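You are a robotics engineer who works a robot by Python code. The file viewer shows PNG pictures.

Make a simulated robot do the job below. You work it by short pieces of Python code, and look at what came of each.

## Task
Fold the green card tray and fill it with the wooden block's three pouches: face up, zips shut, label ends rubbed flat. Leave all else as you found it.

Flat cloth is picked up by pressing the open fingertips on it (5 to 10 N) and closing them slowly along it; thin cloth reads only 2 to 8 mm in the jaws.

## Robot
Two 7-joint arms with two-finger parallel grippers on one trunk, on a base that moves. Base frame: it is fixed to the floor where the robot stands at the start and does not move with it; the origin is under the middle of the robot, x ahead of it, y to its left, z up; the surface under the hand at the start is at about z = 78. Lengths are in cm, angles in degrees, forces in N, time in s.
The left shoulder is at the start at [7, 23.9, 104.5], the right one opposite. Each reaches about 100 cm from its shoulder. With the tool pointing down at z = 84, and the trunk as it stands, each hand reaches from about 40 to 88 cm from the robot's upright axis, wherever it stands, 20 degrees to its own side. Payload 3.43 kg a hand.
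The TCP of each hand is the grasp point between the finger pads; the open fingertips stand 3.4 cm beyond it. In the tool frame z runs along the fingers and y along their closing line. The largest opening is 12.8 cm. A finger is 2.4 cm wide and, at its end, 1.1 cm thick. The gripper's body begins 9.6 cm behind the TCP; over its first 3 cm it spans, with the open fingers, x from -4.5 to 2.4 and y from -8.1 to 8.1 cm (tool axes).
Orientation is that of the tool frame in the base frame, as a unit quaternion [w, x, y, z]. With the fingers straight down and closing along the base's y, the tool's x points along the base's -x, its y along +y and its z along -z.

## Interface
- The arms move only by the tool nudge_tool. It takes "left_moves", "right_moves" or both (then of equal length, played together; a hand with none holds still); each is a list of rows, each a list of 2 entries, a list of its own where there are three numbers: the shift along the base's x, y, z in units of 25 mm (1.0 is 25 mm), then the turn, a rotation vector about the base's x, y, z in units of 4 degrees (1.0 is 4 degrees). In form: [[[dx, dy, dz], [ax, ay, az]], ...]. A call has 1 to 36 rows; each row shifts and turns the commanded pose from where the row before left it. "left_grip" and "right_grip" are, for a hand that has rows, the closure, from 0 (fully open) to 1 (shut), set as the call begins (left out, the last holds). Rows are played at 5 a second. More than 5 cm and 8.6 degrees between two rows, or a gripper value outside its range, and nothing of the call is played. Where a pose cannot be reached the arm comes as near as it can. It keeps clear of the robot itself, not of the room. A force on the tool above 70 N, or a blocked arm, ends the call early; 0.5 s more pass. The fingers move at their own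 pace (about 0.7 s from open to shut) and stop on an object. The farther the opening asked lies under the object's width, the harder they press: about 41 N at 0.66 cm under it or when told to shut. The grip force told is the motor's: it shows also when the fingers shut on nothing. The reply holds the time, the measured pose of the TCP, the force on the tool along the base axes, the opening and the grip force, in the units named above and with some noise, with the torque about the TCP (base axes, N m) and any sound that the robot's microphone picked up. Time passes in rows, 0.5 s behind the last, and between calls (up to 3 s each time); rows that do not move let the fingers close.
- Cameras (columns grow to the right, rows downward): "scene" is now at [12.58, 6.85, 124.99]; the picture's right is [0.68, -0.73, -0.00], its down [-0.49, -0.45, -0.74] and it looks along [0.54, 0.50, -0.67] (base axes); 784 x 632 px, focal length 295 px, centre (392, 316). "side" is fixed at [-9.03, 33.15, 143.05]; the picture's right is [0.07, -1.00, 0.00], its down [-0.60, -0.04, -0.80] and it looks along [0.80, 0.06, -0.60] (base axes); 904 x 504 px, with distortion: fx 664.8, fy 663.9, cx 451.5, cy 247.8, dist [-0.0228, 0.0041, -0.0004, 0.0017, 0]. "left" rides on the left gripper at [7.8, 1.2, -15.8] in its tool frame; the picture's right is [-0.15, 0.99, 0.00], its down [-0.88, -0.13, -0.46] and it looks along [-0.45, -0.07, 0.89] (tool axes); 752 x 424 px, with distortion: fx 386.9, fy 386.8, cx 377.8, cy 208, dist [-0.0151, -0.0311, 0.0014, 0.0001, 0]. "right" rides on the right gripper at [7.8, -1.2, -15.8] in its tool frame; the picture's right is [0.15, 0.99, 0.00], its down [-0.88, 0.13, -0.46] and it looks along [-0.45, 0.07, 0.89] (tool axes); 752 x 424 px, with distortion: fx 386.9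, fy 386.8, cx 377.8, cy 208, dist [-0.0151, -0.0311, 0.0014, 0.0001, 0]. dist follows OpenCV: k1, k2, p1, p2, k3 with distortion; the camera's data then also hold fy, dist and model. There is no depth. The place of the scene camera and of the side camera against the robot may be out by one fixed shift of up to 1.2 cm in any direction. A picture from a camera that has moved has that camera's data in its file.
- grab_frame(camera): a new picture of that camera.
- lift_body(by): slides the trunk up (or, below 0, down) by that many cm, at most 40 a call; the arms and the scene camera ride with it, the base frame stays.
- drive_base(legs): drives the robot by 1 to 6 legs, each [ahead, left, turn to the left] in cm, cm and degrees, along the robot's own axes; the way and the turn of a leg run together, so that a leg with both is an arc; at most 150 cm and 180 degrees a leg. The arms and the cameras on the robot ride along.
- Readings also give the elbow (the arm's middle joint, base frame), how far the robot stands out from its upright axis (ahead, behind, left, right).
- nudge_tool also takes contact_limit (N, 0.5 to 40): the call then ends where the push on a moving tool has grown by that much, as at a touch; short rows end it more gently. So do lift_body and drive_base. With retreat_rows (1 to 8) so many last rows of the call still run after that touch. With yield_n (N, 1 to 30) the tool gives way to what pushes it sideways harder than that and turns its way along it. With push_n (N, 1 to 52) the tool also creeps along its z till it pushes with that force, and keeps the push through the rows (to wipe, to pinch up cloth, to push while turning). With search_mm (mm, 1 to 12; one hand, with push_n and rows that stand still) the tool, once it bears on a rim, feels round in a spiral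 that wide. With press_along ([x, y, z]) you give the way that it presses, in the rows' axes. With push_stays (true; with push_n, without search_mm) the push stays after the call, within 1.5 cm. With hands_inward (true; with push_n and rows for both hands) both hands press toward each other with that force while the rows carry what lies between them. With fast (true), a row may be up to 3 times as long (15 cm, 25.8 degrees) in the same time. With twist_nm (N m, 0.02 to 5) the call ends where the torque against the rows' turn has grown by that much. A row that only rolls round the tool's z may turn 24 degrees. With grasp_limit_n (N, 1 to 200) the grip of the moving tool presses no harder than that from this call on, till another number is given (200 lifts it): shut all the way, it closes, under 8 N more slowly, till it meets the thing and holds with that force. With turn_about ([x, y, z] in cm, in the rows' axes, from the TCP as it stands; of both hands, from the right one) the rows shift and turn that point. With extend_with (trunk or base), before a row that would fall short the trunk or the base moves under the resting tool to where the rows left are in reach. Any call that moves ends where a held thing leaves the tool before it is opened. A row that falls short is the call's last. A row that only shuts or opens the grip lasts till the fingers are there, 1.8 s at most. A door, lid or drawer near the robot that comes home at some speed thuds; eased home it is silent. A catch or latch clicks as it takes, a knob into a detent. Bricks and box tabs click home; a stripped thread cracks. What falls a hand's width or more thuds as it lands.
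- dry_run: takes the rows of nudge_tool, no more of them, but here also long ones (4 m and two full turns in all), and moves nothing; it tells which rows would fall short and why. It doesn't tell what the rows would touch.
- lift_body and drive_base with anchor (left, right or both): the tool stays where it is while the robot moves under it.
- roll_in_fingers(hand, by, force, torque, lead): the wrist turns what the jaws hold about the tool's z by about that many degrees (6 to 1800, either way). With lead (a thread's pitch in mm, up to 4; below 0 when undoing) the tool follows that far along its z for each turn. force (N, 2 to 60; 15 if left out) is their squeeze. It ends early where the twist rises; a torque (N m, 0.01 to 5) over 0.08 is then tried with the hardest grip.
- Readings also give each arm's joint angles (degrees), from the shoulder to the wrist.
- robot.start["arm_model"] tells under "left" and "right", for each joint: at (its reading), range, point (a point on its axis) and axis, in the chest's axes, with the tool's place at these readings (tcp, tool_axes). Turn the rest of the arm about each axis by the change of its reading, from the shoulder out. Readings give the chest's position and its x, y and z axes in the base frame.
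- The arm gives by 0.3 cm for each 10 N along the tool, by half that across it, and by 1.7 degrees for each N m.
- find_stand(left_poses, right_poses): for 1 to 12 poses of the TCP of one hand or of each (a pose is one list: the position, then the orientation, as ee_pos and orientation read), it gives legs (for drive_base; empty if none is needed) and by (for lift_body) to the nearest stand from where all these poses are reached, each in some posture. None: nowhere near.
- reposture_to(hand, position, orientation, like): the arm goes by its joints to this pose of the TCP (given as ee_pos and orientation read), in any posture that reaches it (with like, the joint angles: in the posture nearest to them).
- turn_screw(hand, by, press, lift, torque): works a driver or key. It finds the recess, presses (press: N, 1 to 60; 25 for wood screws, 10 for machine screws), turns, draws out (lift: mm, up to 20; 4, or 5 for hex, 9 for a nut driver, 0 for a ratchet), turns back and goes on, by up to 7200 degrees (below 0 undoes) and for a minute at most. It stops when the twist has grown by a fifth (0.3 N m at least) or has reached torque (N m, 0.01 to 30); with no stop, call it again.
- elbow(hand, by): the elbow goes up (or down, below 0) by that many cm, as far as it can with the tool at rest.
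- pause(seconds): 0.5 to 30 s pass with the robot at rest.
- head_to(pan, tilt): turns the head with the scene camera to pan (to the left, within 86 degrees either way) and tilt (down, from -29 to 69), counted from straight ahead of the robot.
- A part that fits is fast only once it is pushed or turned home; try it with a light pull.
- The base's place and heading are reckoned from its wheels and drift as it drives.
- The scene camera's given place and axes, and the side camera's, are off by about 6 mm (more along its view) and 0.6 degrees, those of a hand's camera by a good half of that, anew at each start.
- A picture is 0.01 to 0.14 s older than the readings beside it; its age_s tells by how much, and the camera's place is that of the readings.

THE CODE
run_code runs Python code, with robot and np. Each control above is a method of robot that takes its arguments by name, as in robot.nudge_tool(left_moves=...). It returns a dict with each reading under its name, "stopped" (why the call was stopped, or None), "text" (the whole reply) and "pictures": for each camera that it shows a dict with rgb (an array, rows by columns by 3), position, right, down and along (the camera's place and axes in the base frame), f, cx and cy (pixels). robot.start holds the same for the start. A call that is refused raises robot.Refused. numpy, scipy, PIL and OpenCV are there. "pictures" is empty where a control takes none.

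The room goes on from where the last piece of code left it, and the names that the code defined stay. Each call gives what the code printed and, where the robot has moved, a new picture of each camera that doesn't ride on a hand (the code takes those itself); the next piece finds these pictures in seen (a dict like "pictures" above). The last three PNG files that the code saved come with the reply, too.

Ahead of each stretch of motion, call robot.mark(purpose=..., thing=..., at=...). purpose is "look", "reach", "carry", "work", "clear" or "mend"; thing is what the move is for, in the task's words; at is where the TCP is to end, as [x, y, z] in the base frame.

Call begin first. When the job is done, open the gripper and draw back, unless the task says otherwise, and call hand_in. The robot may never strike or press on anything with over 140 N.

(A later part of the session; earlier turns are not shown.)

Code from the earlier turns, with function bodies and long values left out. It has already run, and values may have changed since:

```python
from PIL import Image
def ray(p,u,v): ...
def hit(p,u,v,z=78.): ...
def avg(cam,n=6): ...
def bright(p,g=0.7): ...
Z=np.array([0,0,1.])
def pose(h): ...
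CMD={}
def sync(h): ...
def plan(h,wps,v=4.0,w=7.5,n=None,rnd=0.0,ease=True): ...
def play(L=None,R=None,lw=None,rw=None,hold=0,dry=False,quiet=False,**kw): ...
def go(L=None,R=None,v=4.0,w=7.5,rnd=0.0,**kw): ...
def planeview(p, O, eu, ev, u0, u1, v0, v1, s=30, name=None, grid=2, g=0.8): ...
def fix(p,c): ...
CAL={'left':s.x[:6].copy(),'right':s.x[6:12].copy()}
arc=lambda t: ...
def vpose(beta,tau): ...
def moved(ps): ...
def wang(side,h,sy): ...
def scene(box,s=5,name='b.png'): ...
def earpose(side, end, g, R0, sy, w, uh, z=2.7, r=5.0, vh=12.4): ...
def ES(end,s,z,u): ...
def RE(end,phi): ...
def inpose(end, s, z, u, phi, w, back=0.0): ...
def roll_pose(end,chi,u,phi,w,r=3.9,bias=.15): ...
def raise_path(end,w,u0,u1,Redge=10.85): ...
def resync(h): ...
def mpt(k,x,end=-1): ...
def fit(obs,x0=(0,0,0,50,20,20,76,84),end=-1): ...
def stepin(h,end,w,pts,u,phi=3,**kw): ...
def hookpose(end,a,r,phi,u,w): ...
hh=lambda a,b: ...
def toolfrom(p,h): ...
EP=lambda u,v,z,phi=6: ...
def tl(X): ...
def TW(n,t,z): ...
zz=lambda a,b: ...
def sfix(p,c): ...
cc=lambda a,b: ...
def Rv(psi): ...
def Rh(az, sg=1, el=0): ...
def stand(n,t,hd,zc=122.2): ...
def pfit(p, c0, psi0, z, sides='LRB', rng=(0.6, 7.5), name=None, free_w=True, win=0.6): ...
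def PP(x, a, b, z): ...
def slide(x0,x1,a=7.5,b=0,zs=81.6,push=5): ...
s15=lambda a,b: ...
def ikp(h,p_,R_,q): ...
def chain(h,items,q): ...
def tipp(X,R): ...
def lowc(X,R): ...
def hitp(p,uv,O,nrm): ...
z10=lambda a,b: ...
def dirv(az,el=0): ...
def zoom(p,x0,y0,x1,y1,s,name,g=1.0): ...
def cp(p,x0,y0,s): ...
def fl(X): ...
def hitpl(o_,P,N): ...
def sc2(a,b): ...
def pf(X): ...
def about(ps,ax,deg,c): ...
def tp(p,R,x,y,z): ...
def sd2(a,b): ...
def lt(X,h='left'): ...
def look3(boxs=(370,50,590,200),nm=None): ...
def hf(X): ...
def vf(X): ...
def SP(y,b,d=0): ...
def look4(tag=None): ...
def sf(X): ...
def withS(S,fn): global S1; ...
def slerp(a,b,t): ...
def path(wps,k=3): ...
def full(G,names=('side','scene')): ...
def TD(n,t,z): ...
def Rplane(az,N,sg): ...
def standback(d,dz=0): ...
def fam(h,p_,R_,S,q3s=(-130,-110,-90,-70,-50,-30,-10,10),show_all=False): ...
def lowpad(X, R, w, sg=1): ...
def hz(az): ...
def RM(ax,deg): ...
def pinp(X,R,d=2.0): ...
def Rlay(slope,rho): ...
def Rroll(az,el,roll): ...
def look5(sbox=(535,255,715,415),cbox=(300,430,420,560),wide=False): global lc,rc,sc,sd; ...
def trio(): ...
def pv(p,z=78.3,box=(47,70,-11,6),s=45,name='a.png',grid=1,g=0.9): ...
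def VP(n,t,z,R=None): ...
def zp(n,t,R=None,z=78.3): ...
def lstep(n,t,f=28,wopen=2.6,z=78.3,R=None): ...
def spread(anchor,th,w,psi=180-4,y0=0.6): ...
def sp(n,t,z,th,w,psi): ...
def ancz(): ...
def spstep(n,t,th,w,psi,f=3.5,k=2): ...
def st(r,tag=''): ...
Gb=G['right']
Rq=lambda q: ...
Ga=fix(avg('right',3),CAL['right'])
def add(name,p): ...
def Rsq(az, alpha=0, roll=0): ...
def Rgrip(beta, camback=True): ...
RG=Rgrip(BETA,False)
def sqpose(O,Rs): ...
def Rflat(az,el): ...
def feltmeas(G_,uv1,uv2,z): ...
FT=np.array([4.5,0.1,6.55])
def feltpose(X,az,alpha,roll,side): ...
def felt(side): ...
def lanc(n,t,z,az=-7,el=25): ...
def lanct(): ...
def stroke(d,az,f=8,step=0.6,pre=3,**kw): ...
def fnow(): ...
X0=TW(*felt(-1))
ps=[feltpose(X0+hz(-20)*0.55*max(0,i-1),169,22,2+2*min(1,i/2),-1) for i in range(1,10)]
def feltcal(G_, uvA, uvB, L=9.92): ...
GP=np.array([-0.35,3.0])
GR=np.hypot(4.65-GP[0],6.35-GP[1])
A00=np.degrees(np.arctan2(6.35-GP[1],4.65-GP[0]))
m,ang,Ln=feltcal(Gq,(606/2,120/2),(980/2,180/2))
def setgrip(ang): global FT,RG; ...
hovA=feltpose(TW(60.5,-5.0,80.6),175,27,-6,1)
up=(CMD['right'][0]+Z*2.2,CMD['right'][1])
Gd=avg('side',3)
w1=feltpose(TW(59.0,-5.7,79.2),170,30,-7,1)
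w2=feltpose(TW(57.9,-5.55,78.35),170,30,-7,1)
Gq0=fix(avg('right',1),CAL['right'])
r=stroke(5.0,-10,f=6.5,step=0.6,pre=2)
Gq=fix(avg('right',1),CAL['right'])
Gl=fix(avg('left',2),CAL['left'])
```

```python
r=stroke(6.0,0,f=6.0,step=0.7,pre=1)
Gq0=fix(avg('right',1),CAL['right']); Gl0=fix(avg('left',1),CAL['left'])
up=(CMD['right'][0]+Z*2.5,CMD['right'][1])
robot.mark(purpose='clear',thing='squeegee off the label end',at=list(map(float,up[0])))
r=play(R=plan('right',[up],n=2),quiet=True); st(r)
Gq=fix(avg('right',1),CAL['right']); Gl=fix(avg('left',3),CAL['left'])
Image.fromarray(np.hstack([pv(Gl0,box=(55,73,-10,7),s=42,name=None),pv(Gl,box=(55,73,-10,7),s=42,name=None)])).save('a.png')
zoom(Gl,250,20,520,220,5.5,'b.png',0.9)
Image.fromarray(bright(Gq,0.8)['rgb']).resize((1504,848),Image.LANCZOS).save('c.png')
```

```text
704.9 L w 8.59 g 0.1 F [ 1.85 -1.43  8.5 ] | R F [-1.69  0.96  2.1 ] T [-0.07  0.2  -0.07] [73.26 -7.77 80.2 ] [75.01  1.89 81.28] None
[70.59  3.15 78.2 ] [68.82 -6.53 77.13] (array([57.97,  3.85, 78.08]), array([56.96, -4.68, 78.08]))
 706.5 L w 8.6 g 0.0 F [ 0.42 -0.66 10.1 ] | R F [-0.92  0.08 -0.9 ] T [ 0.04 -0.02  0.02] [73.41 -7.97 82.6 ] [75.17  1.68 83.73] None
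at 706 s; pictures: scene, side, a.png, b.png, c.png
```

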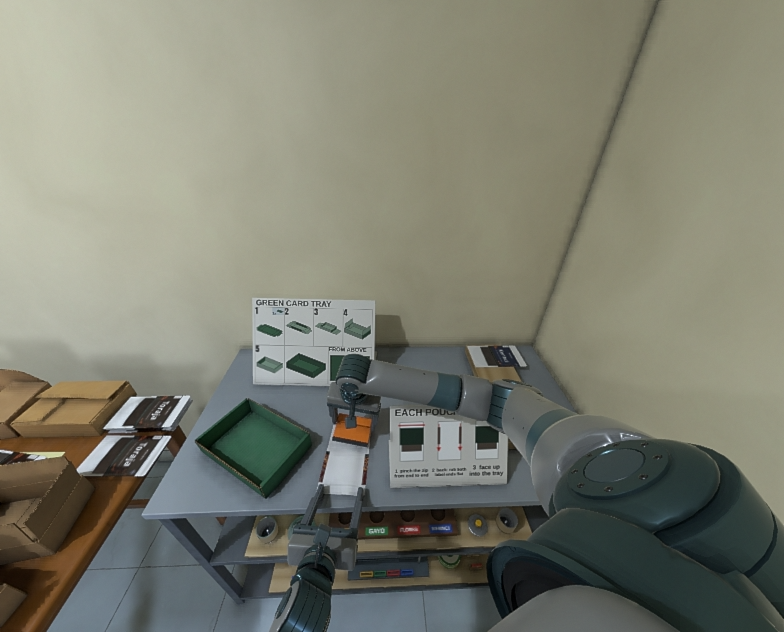

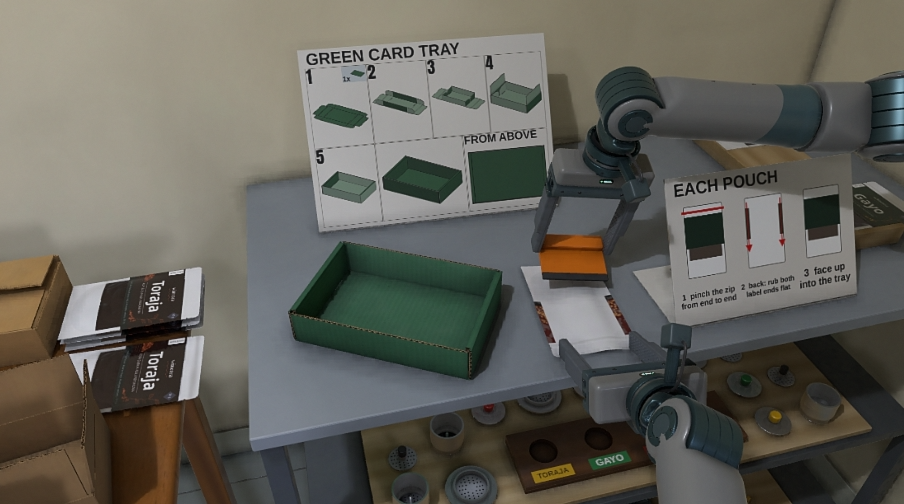

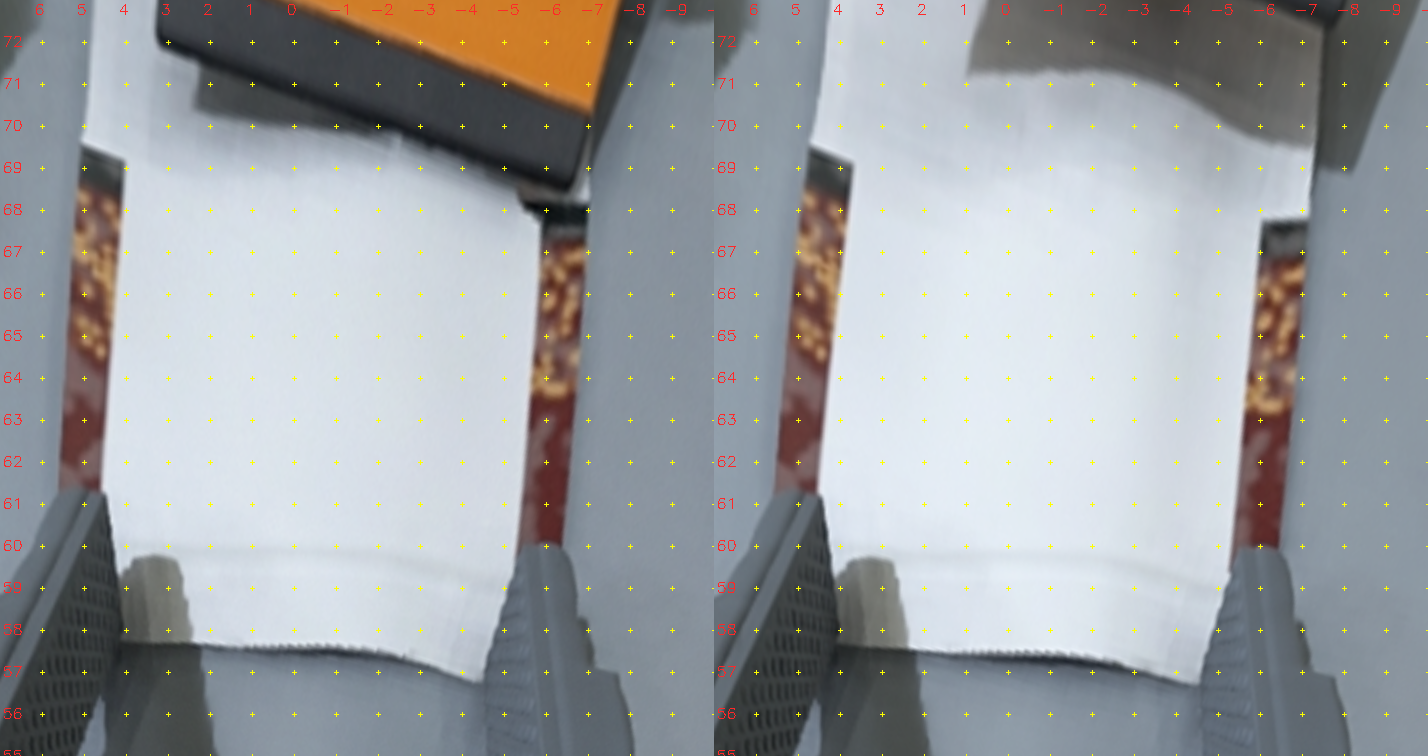

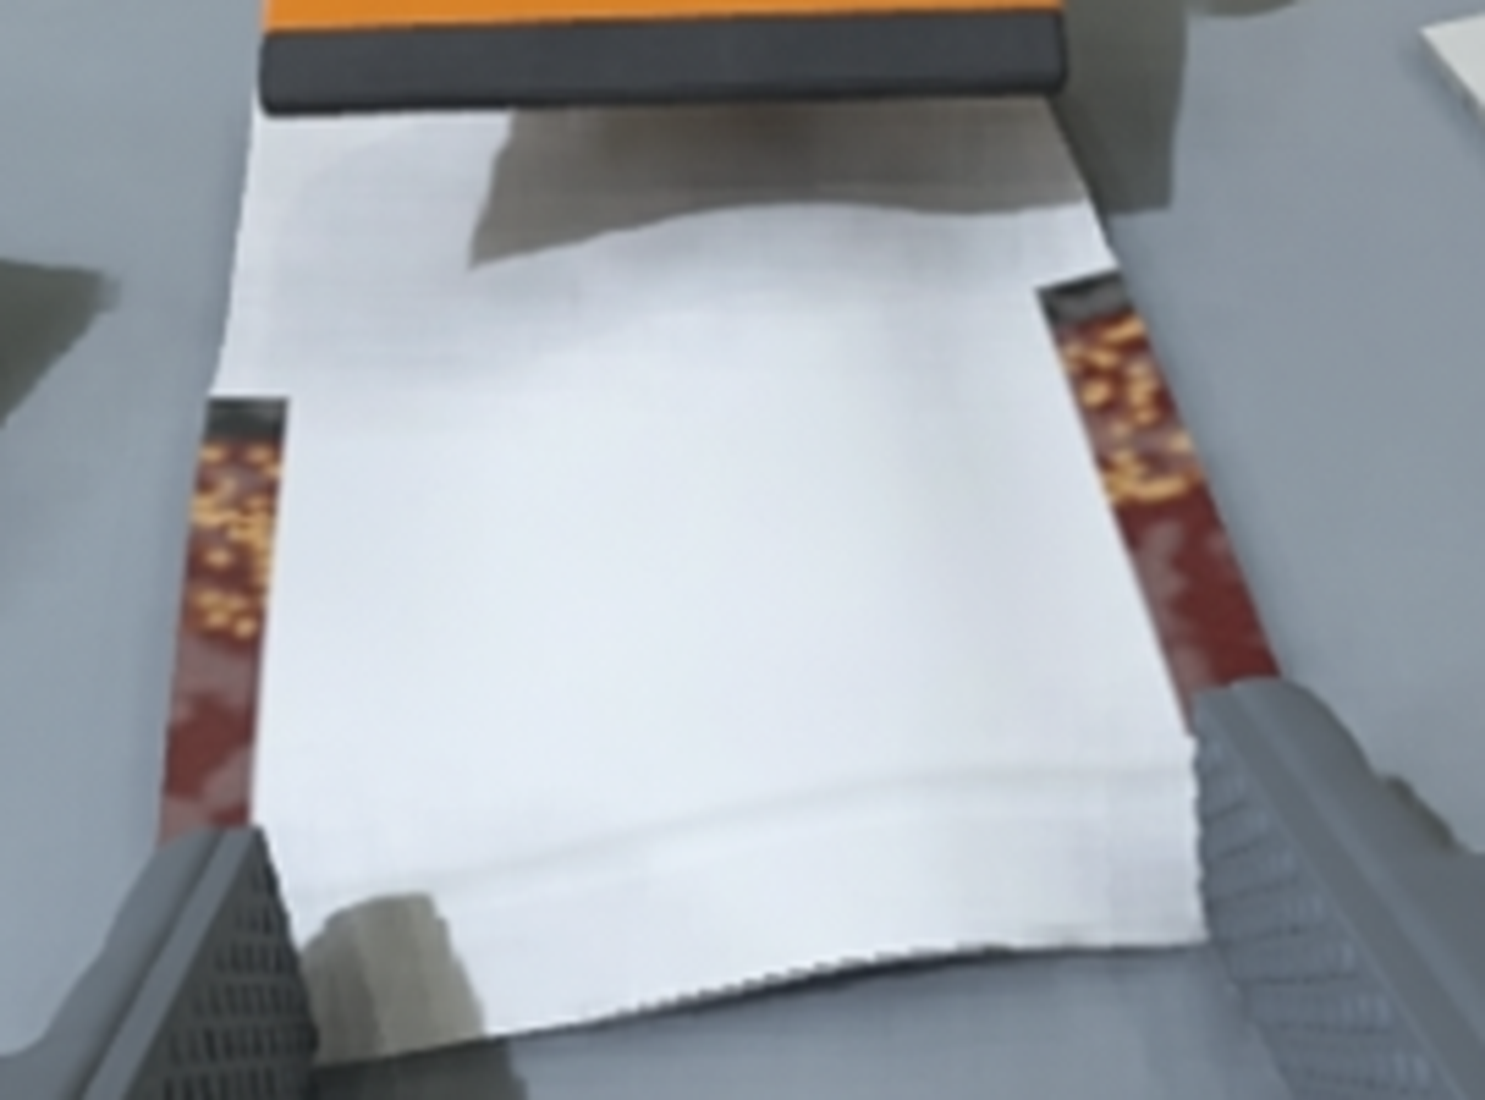

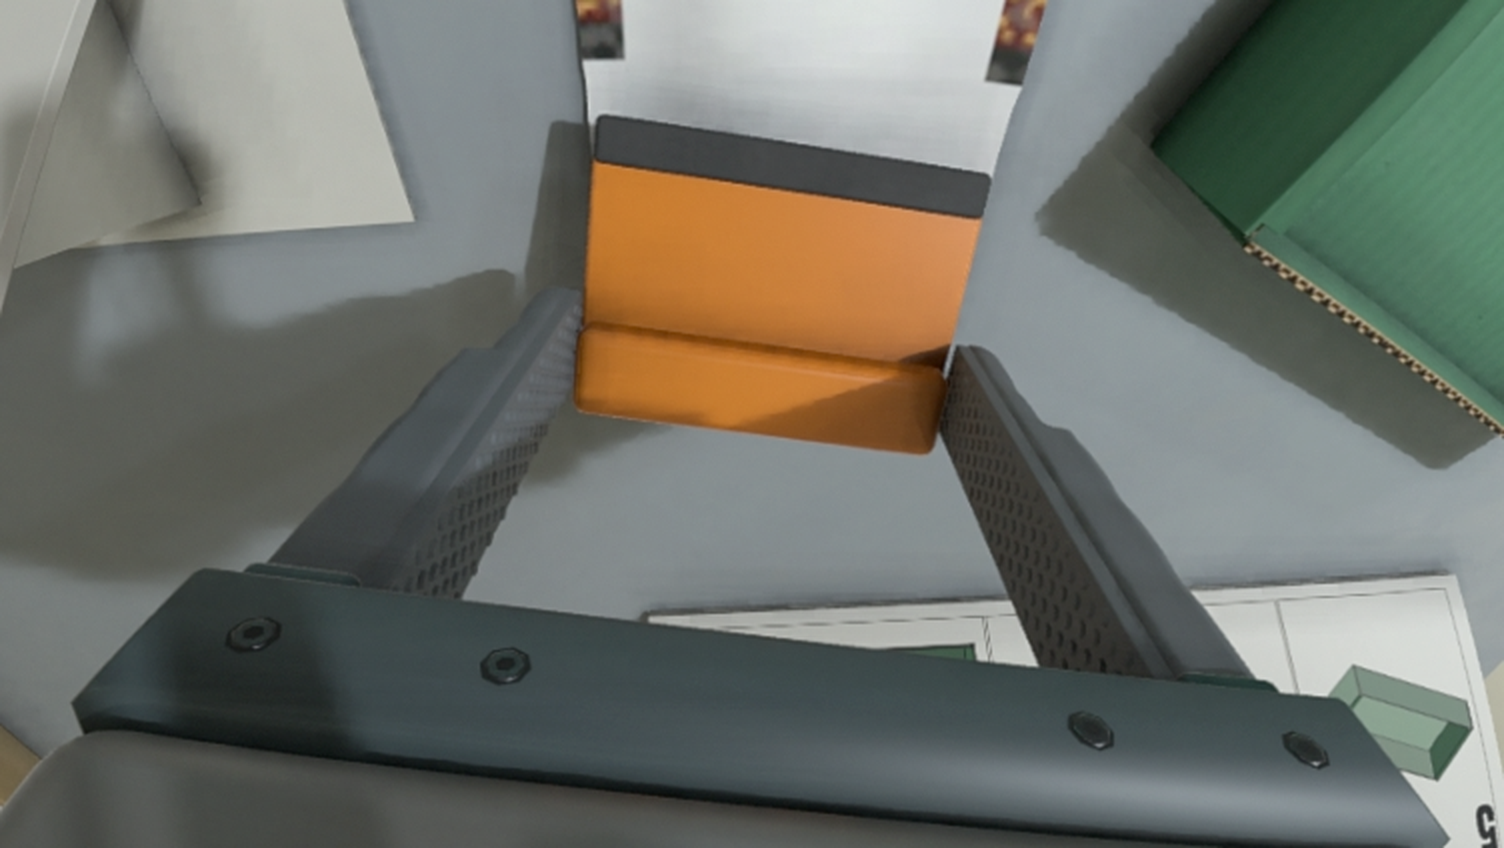

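```python
m,ang,Ln=feltcal(Gq,(596/2,115/2),(992/2,174/2)); print(m,ang,Ln); setgrip(ang); print(felt(-1),felt(1))
def feltmid(X,az,alpha,roll=0):
    R_=Rsq(az,alpha,roll)@RG; return (np.array(X)-R_@FT,R_)
fl=feltmid(TW(78.8,-2.5,78.2),176,2.0)
print('tips',tl(fl[0]+fl[1][:,2]*3.4))
robot.mark(purpose='mend',thing='squeegee, grip it nearer the felt',at=list(map(float,fl[0])))
r=go(R=[feltmid(TW(77,-2.5,80.5),175,6,-1),(fl[0]+Z*0.6,fl[1])],v=2.5,w=6,rnd=1,quiet=True); st(r)
r=play(R=plan('right',[(fl[0]-Z*0.4,fl[1])],n=3),contact_limit=3,quiet=True); st(r); print(felt(-1),felt(1))
Gq=fix(avg('right',1),CAL['right'])
Image.fromarray(bright(Gq,0.8)['rgb']).resize((1504,848),Image.LANCZOS).save('c.png')
Gl=fix(avg('left',3),CAL['left']); zoom(Gl,250,0,520,220,5,'b.png',0.9)
```

```text
[5.61 0.02 4.1 ] 10.425410267078599 9.870923616874673
beta 6.60332504958464 FT [5.51 0.1  4.33]
[70.15  2.96 81.62] [68.38 -6.72 80.49]
tips [84.35 -2.99 78.69]
 708.1 L w 8.6 g 0.1 F [ 0.51 -0.06  6.7 ] | R F [ 0.61 -0.4  -0.8 ] T [ 0.02 -0.02 -0.03] [84.17 -7.96 79.02] [84.88  1.88 79.07] None
 709.5 L w 8.59 g 0.1 F [ 0.87 -1.86  6.5 ] | R F [-0.13  0.57  0.5 ] T [0.03 0.01 0.01] [84.05 -8.04 78.61] [84.77  1.81 78.65] stopped in row 3 (right hand): the force on the tool changed
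[79.22  2.32 78.13] [78.51 -7.55 78.08]
at 711 s; pictures: scene, side, c.png, b.png
```

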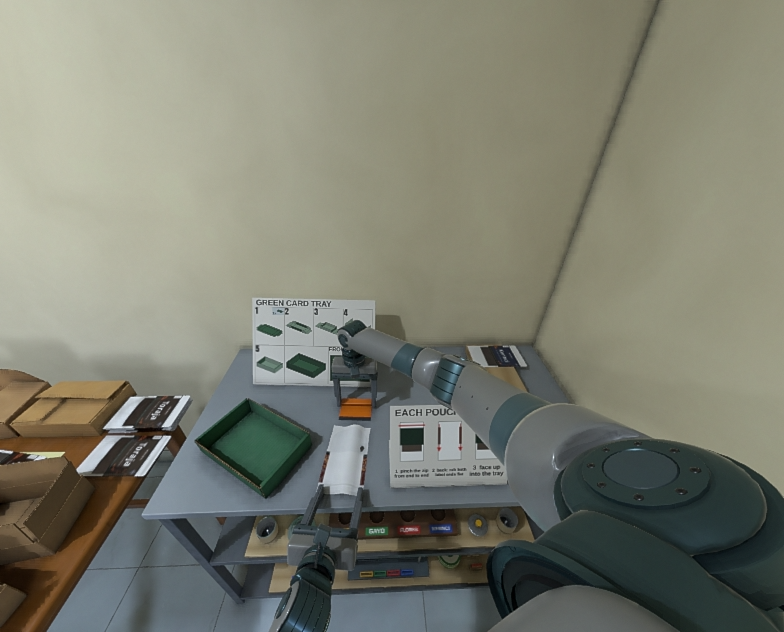

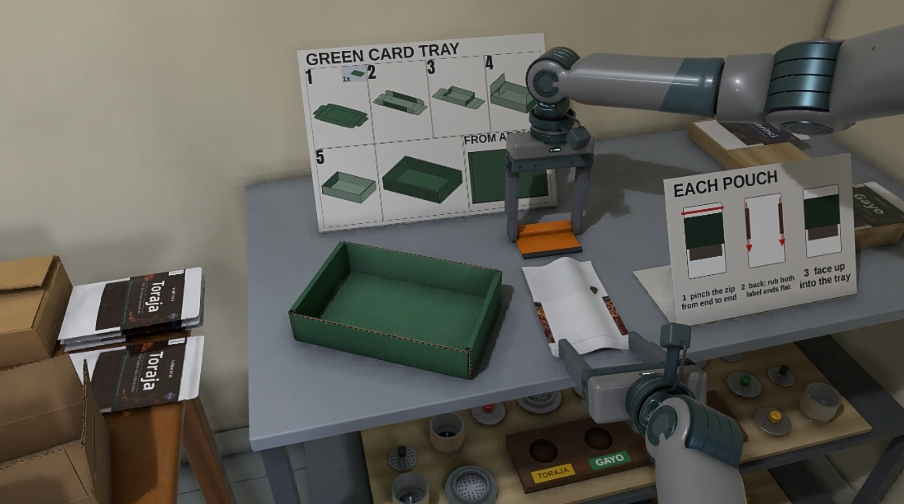

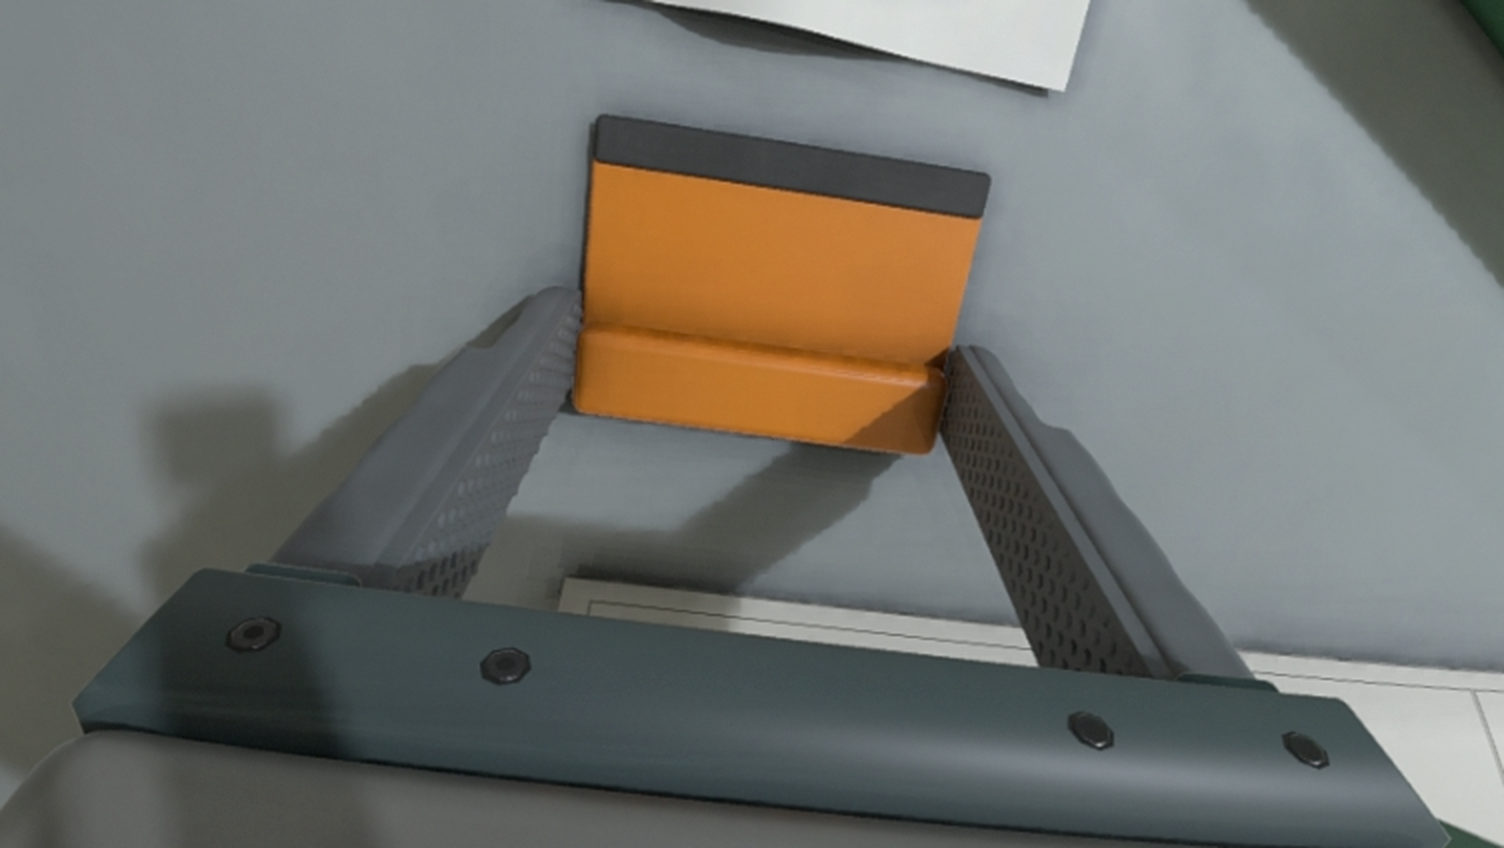

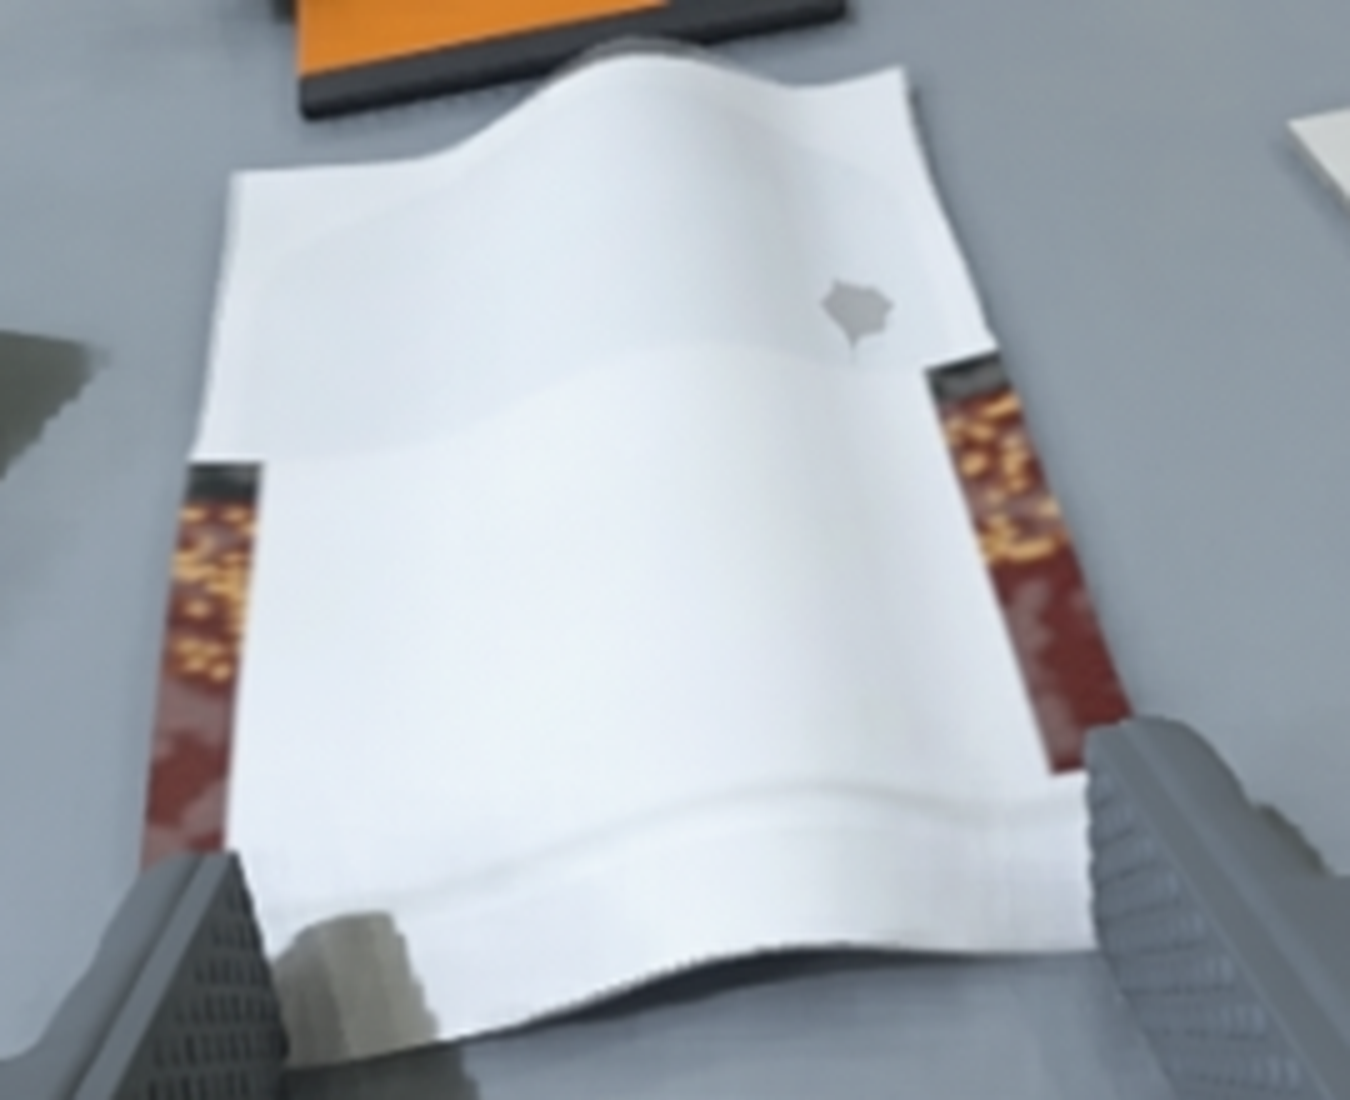

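```python
Gl=fix(avg('left',6),CAL['left'])
def stripview(p,n0,t0,n1,t1,z=78.3,s=70,g=0.75):
    a=TW(n0,t0,z); b=TW(n1,t1,z); u=(b-a)/np.linalg.norm(b-a); v=np.cross(Z,u)
    return planeview(p,a,u,v,-1.2,9.6,-1.5,1.5,s=s,name=None,grid=0,g=g)
ims=[stripview(Ga,59.5,4.5,67.7,3.5),stripview(Gl,60.7,4.9,69,4.2),stripview(Gb,59.3,-5.55,67.3,-6.6),stripview(Ga,58.3,-5.5,66.3,-6.6),stripview(Gl,59.6,-5.6,67.8,-6.3)]
Image.fromarray(np.hstack(ims)).save('a.png')
```

```text
at 716 s; pictures: a.png
```

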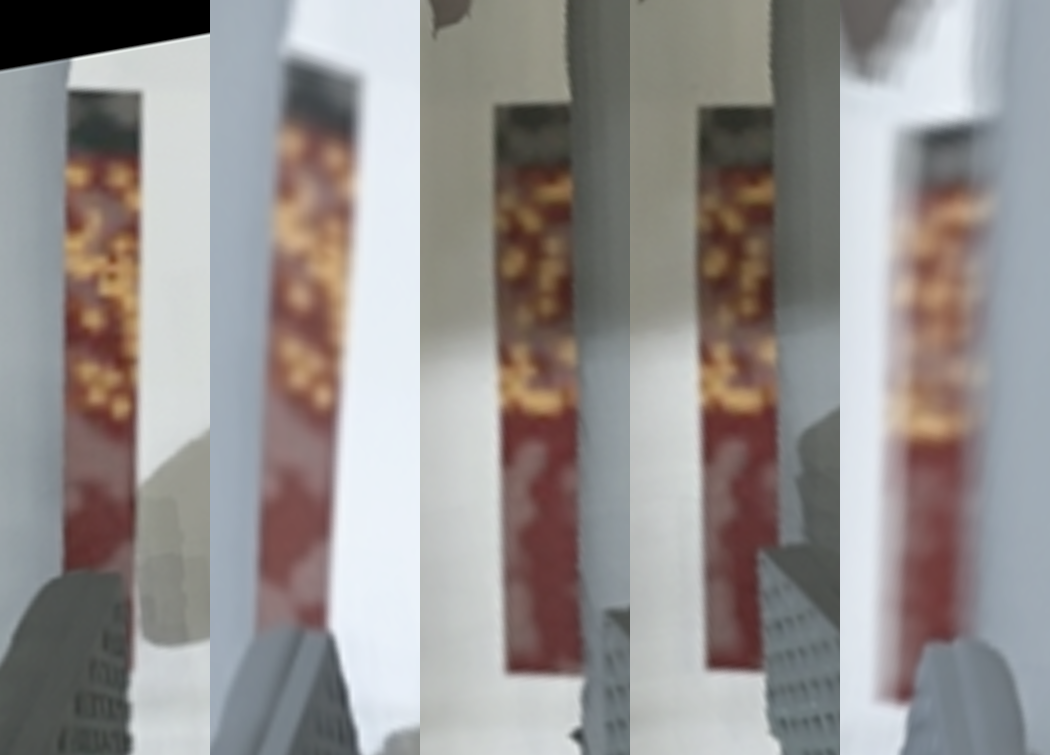

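```python
Gl=fix(avg('left',1),CAL['left']); zoom(Gl,250,0,520,220,5,'b.png',0.9)
Image.fromarray(np.hstack([stripview(Ga,58.3,-5.5,66.3,-6.6),stripview(Gl,59.6,-5.4,67.8,-6.1),stripview(Gl,60.7,4.9,69,4.2)])).save('a.png')
```

```text
at 717 s; pictures: b.png, a.png
```

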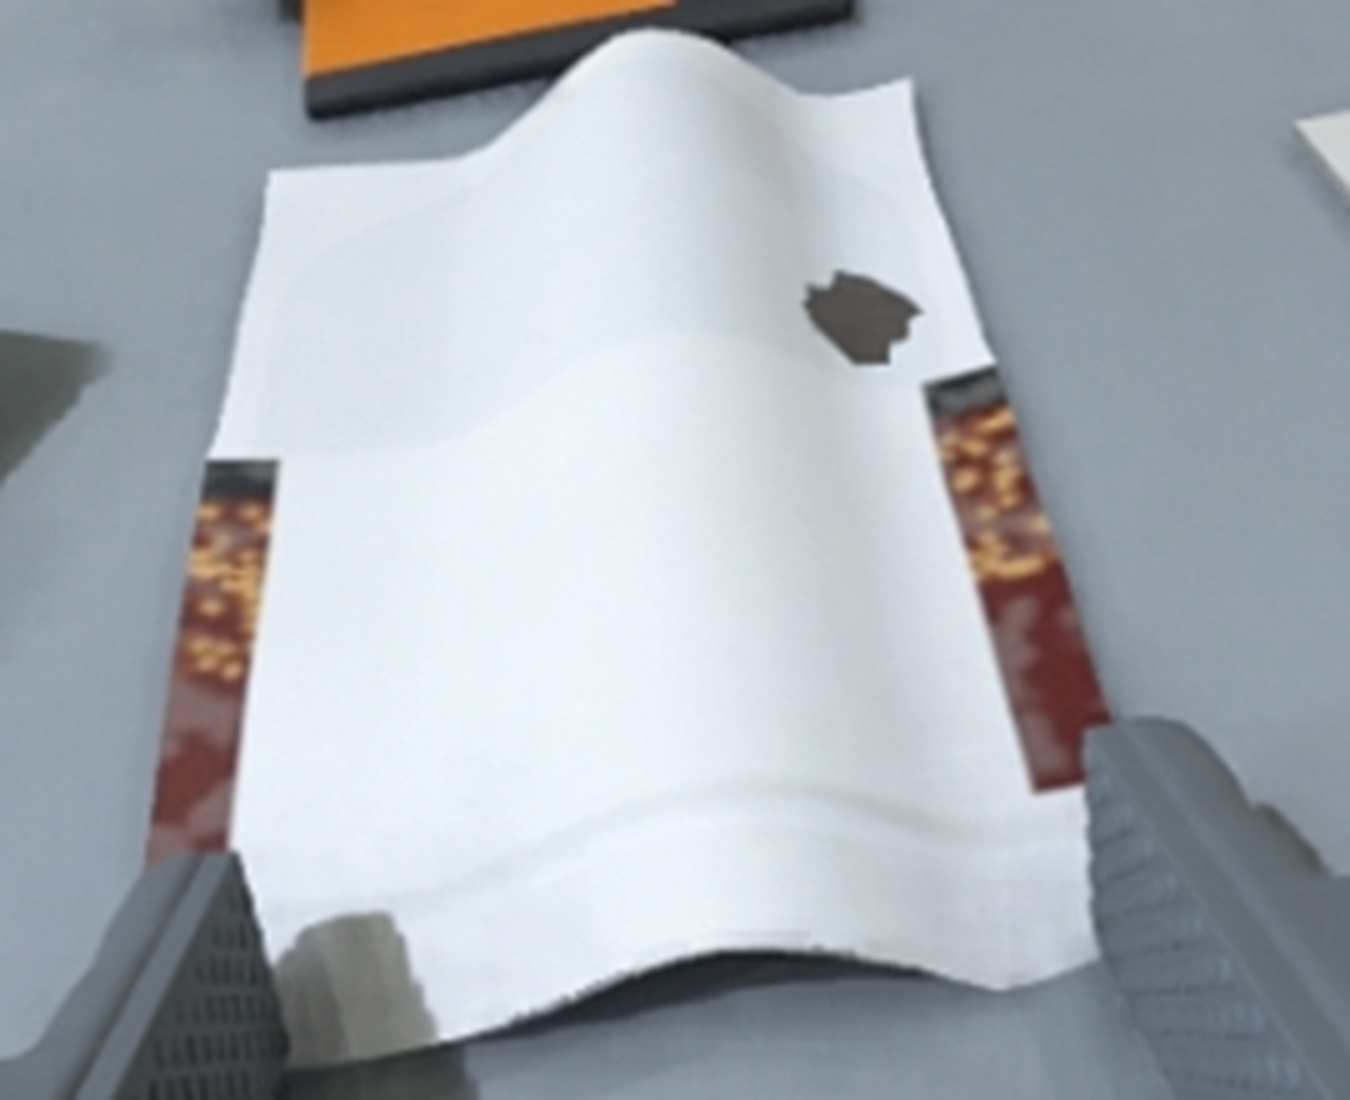

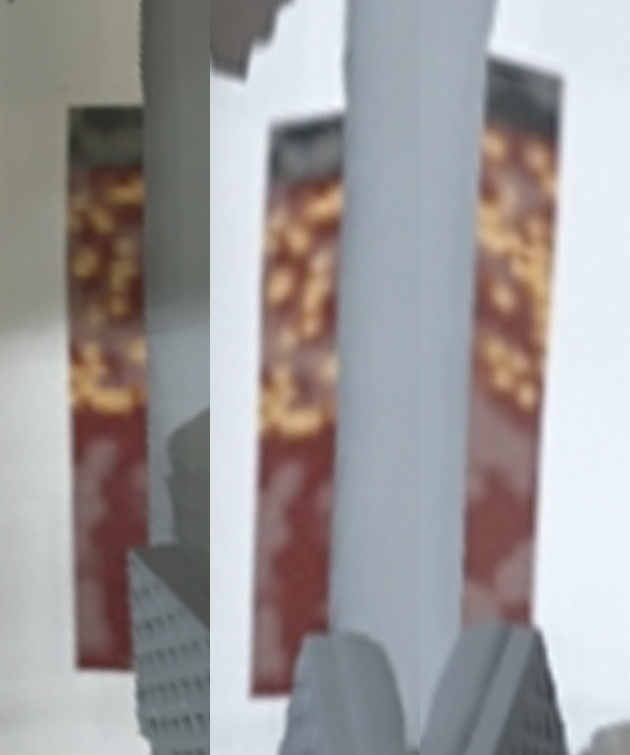

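```python
sync('left'); lup=(CMD['left'][0]+Z*1.5,CMD['left'][1])
robot.mark(purpose='mend',thing='squeegee, grip it nearer the felt',at=list(map(float,CMD['right'][0])))
sync('right')
r=play(L=plan('left',[lup],n=2),R=[CMD['right']]*2,rw=11.0,quiet=True); st(r)
Gq=fix(avg('right',1),CAL['right'])
for z in (78.3,78.5):
    print(z,[tl(hit(Gq,u/2,v/2,z)) for u,v in ((596,115),(992,174))])
Image.fromarray(bright(Gq,0.8)['rgb']).resize((1504,848),Image.LANCZOS).save('c.png')
Gl=fix(avg('left',1),CAL['left']); zoom(Gl,250,0,520,220,5,'b.png',0.9)
```

```text
717.8 L w 8.6 g 0.0 F [-0.07  0.76  1.1 ] | R F [ 0.56  0.45 -0.1 ] T [-0.02  0.02  0.  ] [83.97 -8.61 78.56] [84.76  2.36 78.62] None
78.3 [array([78.63, -7.7 , 78.3 ]), array([79.31,  2.19, 78.3 ])]
78.5 [array([78.62, -7.66, 78.5 ]), array([79.3 ,  2.13, 78.5 ])]
at 719 s; pictures: scene, side, c.png, b.png
```

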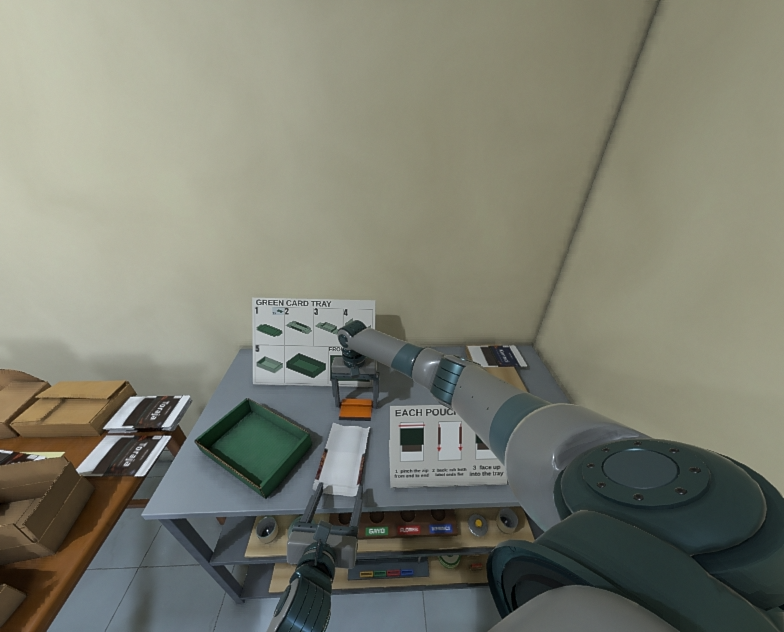

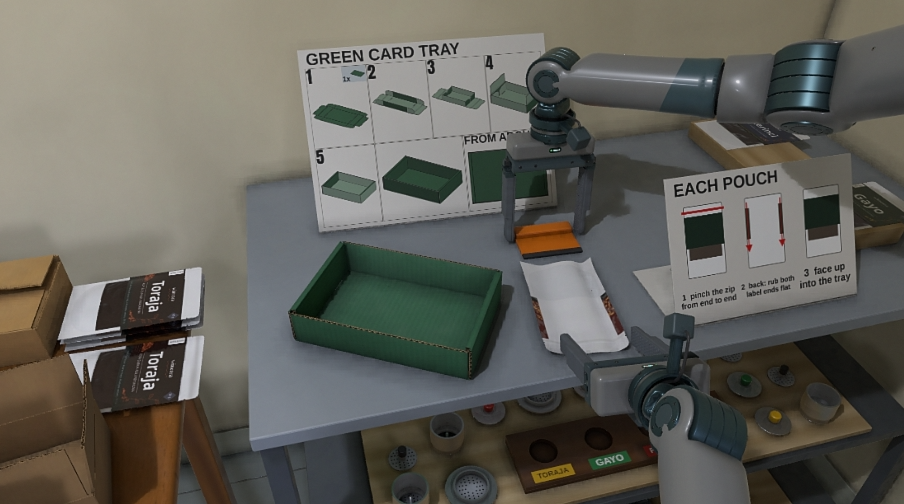

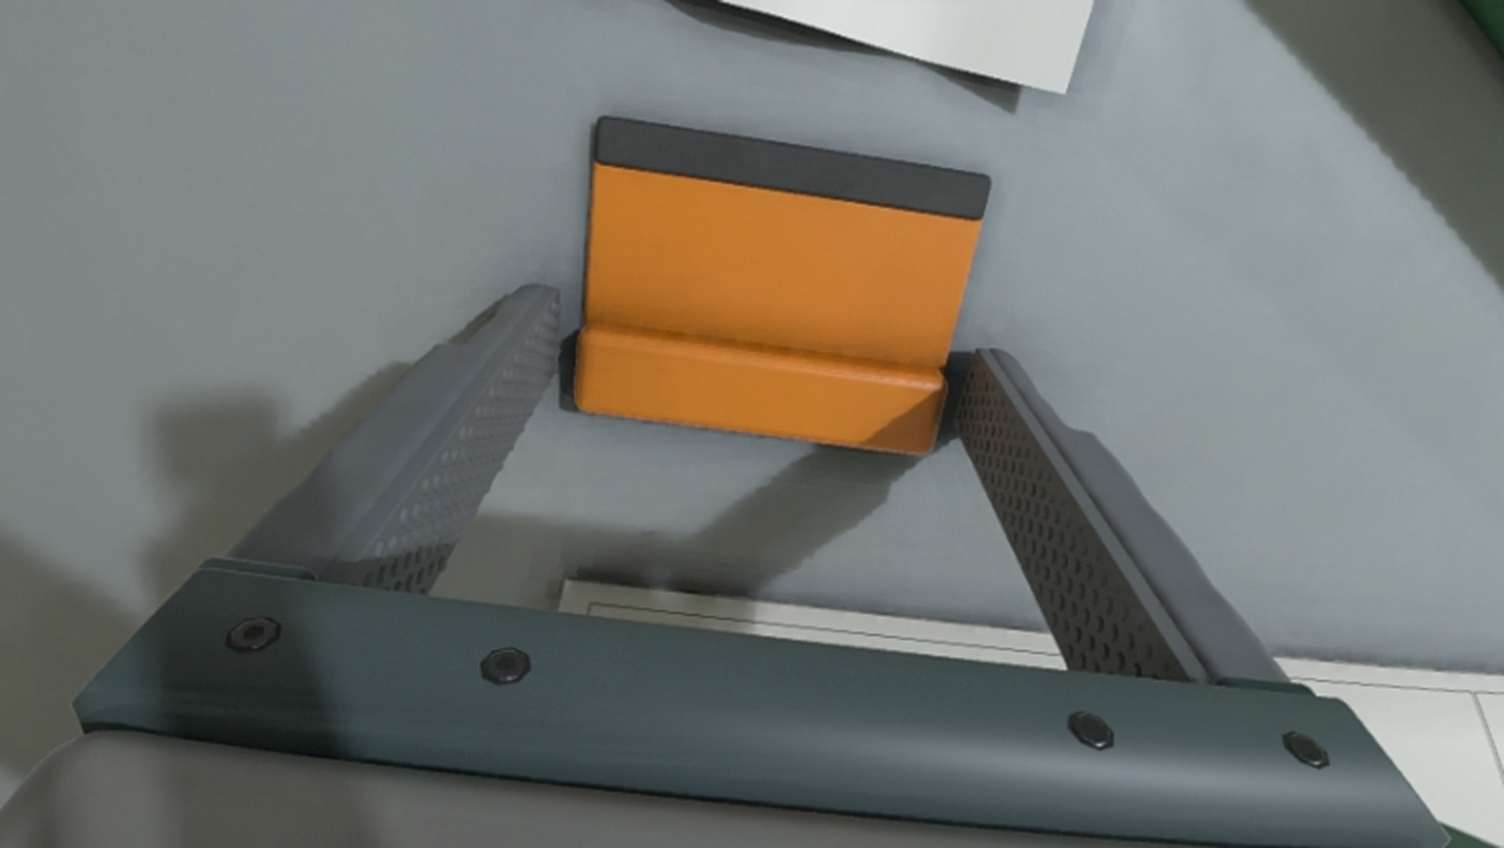

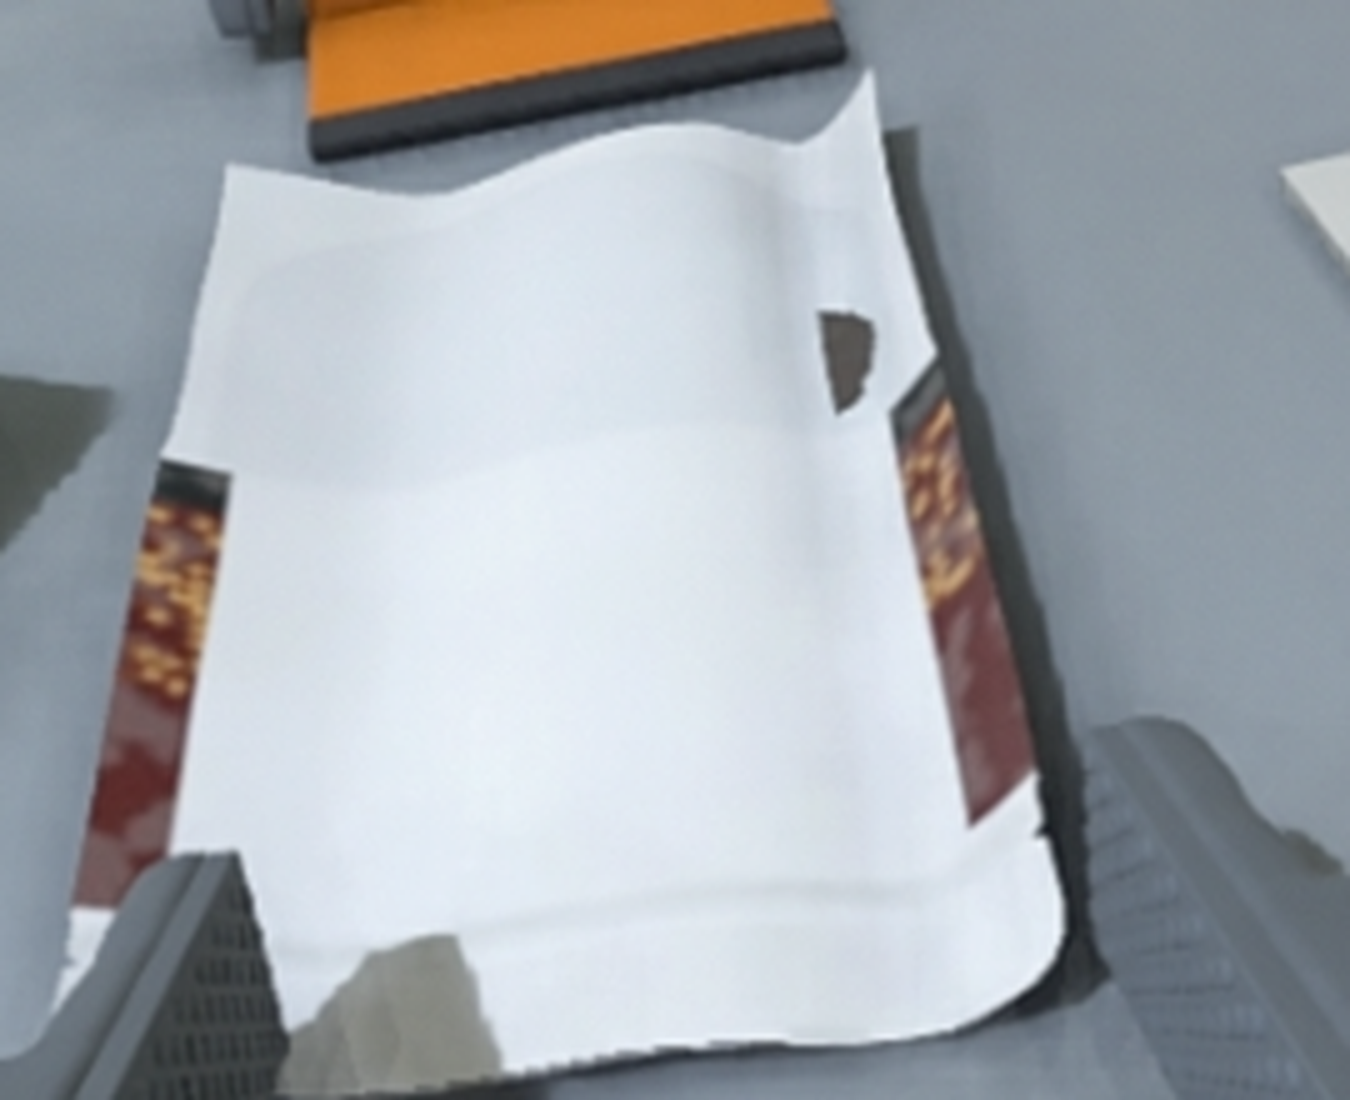

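```python
Rb=Rsq(176,0)@Rgrip(4,False)
g2=tipp(TW(78.97,-2.7,78.2)-hz(176)*3.1,Rb)
robot.mark(purpose='mend',thing='squeegee, grip it nearer the felt',at=list(map(float,g2[0])))
r=go(R=[(g2[0]+Z*0.3,g2[1]),g2],v=1.2,quiet=True); st(r)
r=play(R=[CMD['right']]*3,rw=0,grasp_limit_n=200,quiet=True); st(r); print(r['right_gripper_width'],r['right_grip_force'])
Gq=fix(avg('right',1),CAL['right'])
Image.fromarray(bright(Gq,0.8)['rgb']).resize((1504,848),Image.LANCZOS).save('c.png')
Gl=fix(avg('left',1),CAL['left']); pv(Gl,box=(54,80,-11,9),s=36)
```

```text
720.6 L w 8.6 g 0.1 F [0.35 0.1  0.6 ] | R F [-0.1   0.03 -0.3 ] T [-0.01  0.    0.03] [81.67 -8.25 78.16] [82.46  2.71 78.23] None
 721.5 L w 8.6 g 0.1 F [ 0.26 -0.19  0.1 ] | R F [-0.15 -0.48  0.1 ] T [-0.02 -0.05 -0.02] [81.63 -7.65 78.26] [82.34  2.22 78.24] None
9.89 41.1
at 722 s; pictures: scene, side, c.png, a.png
```

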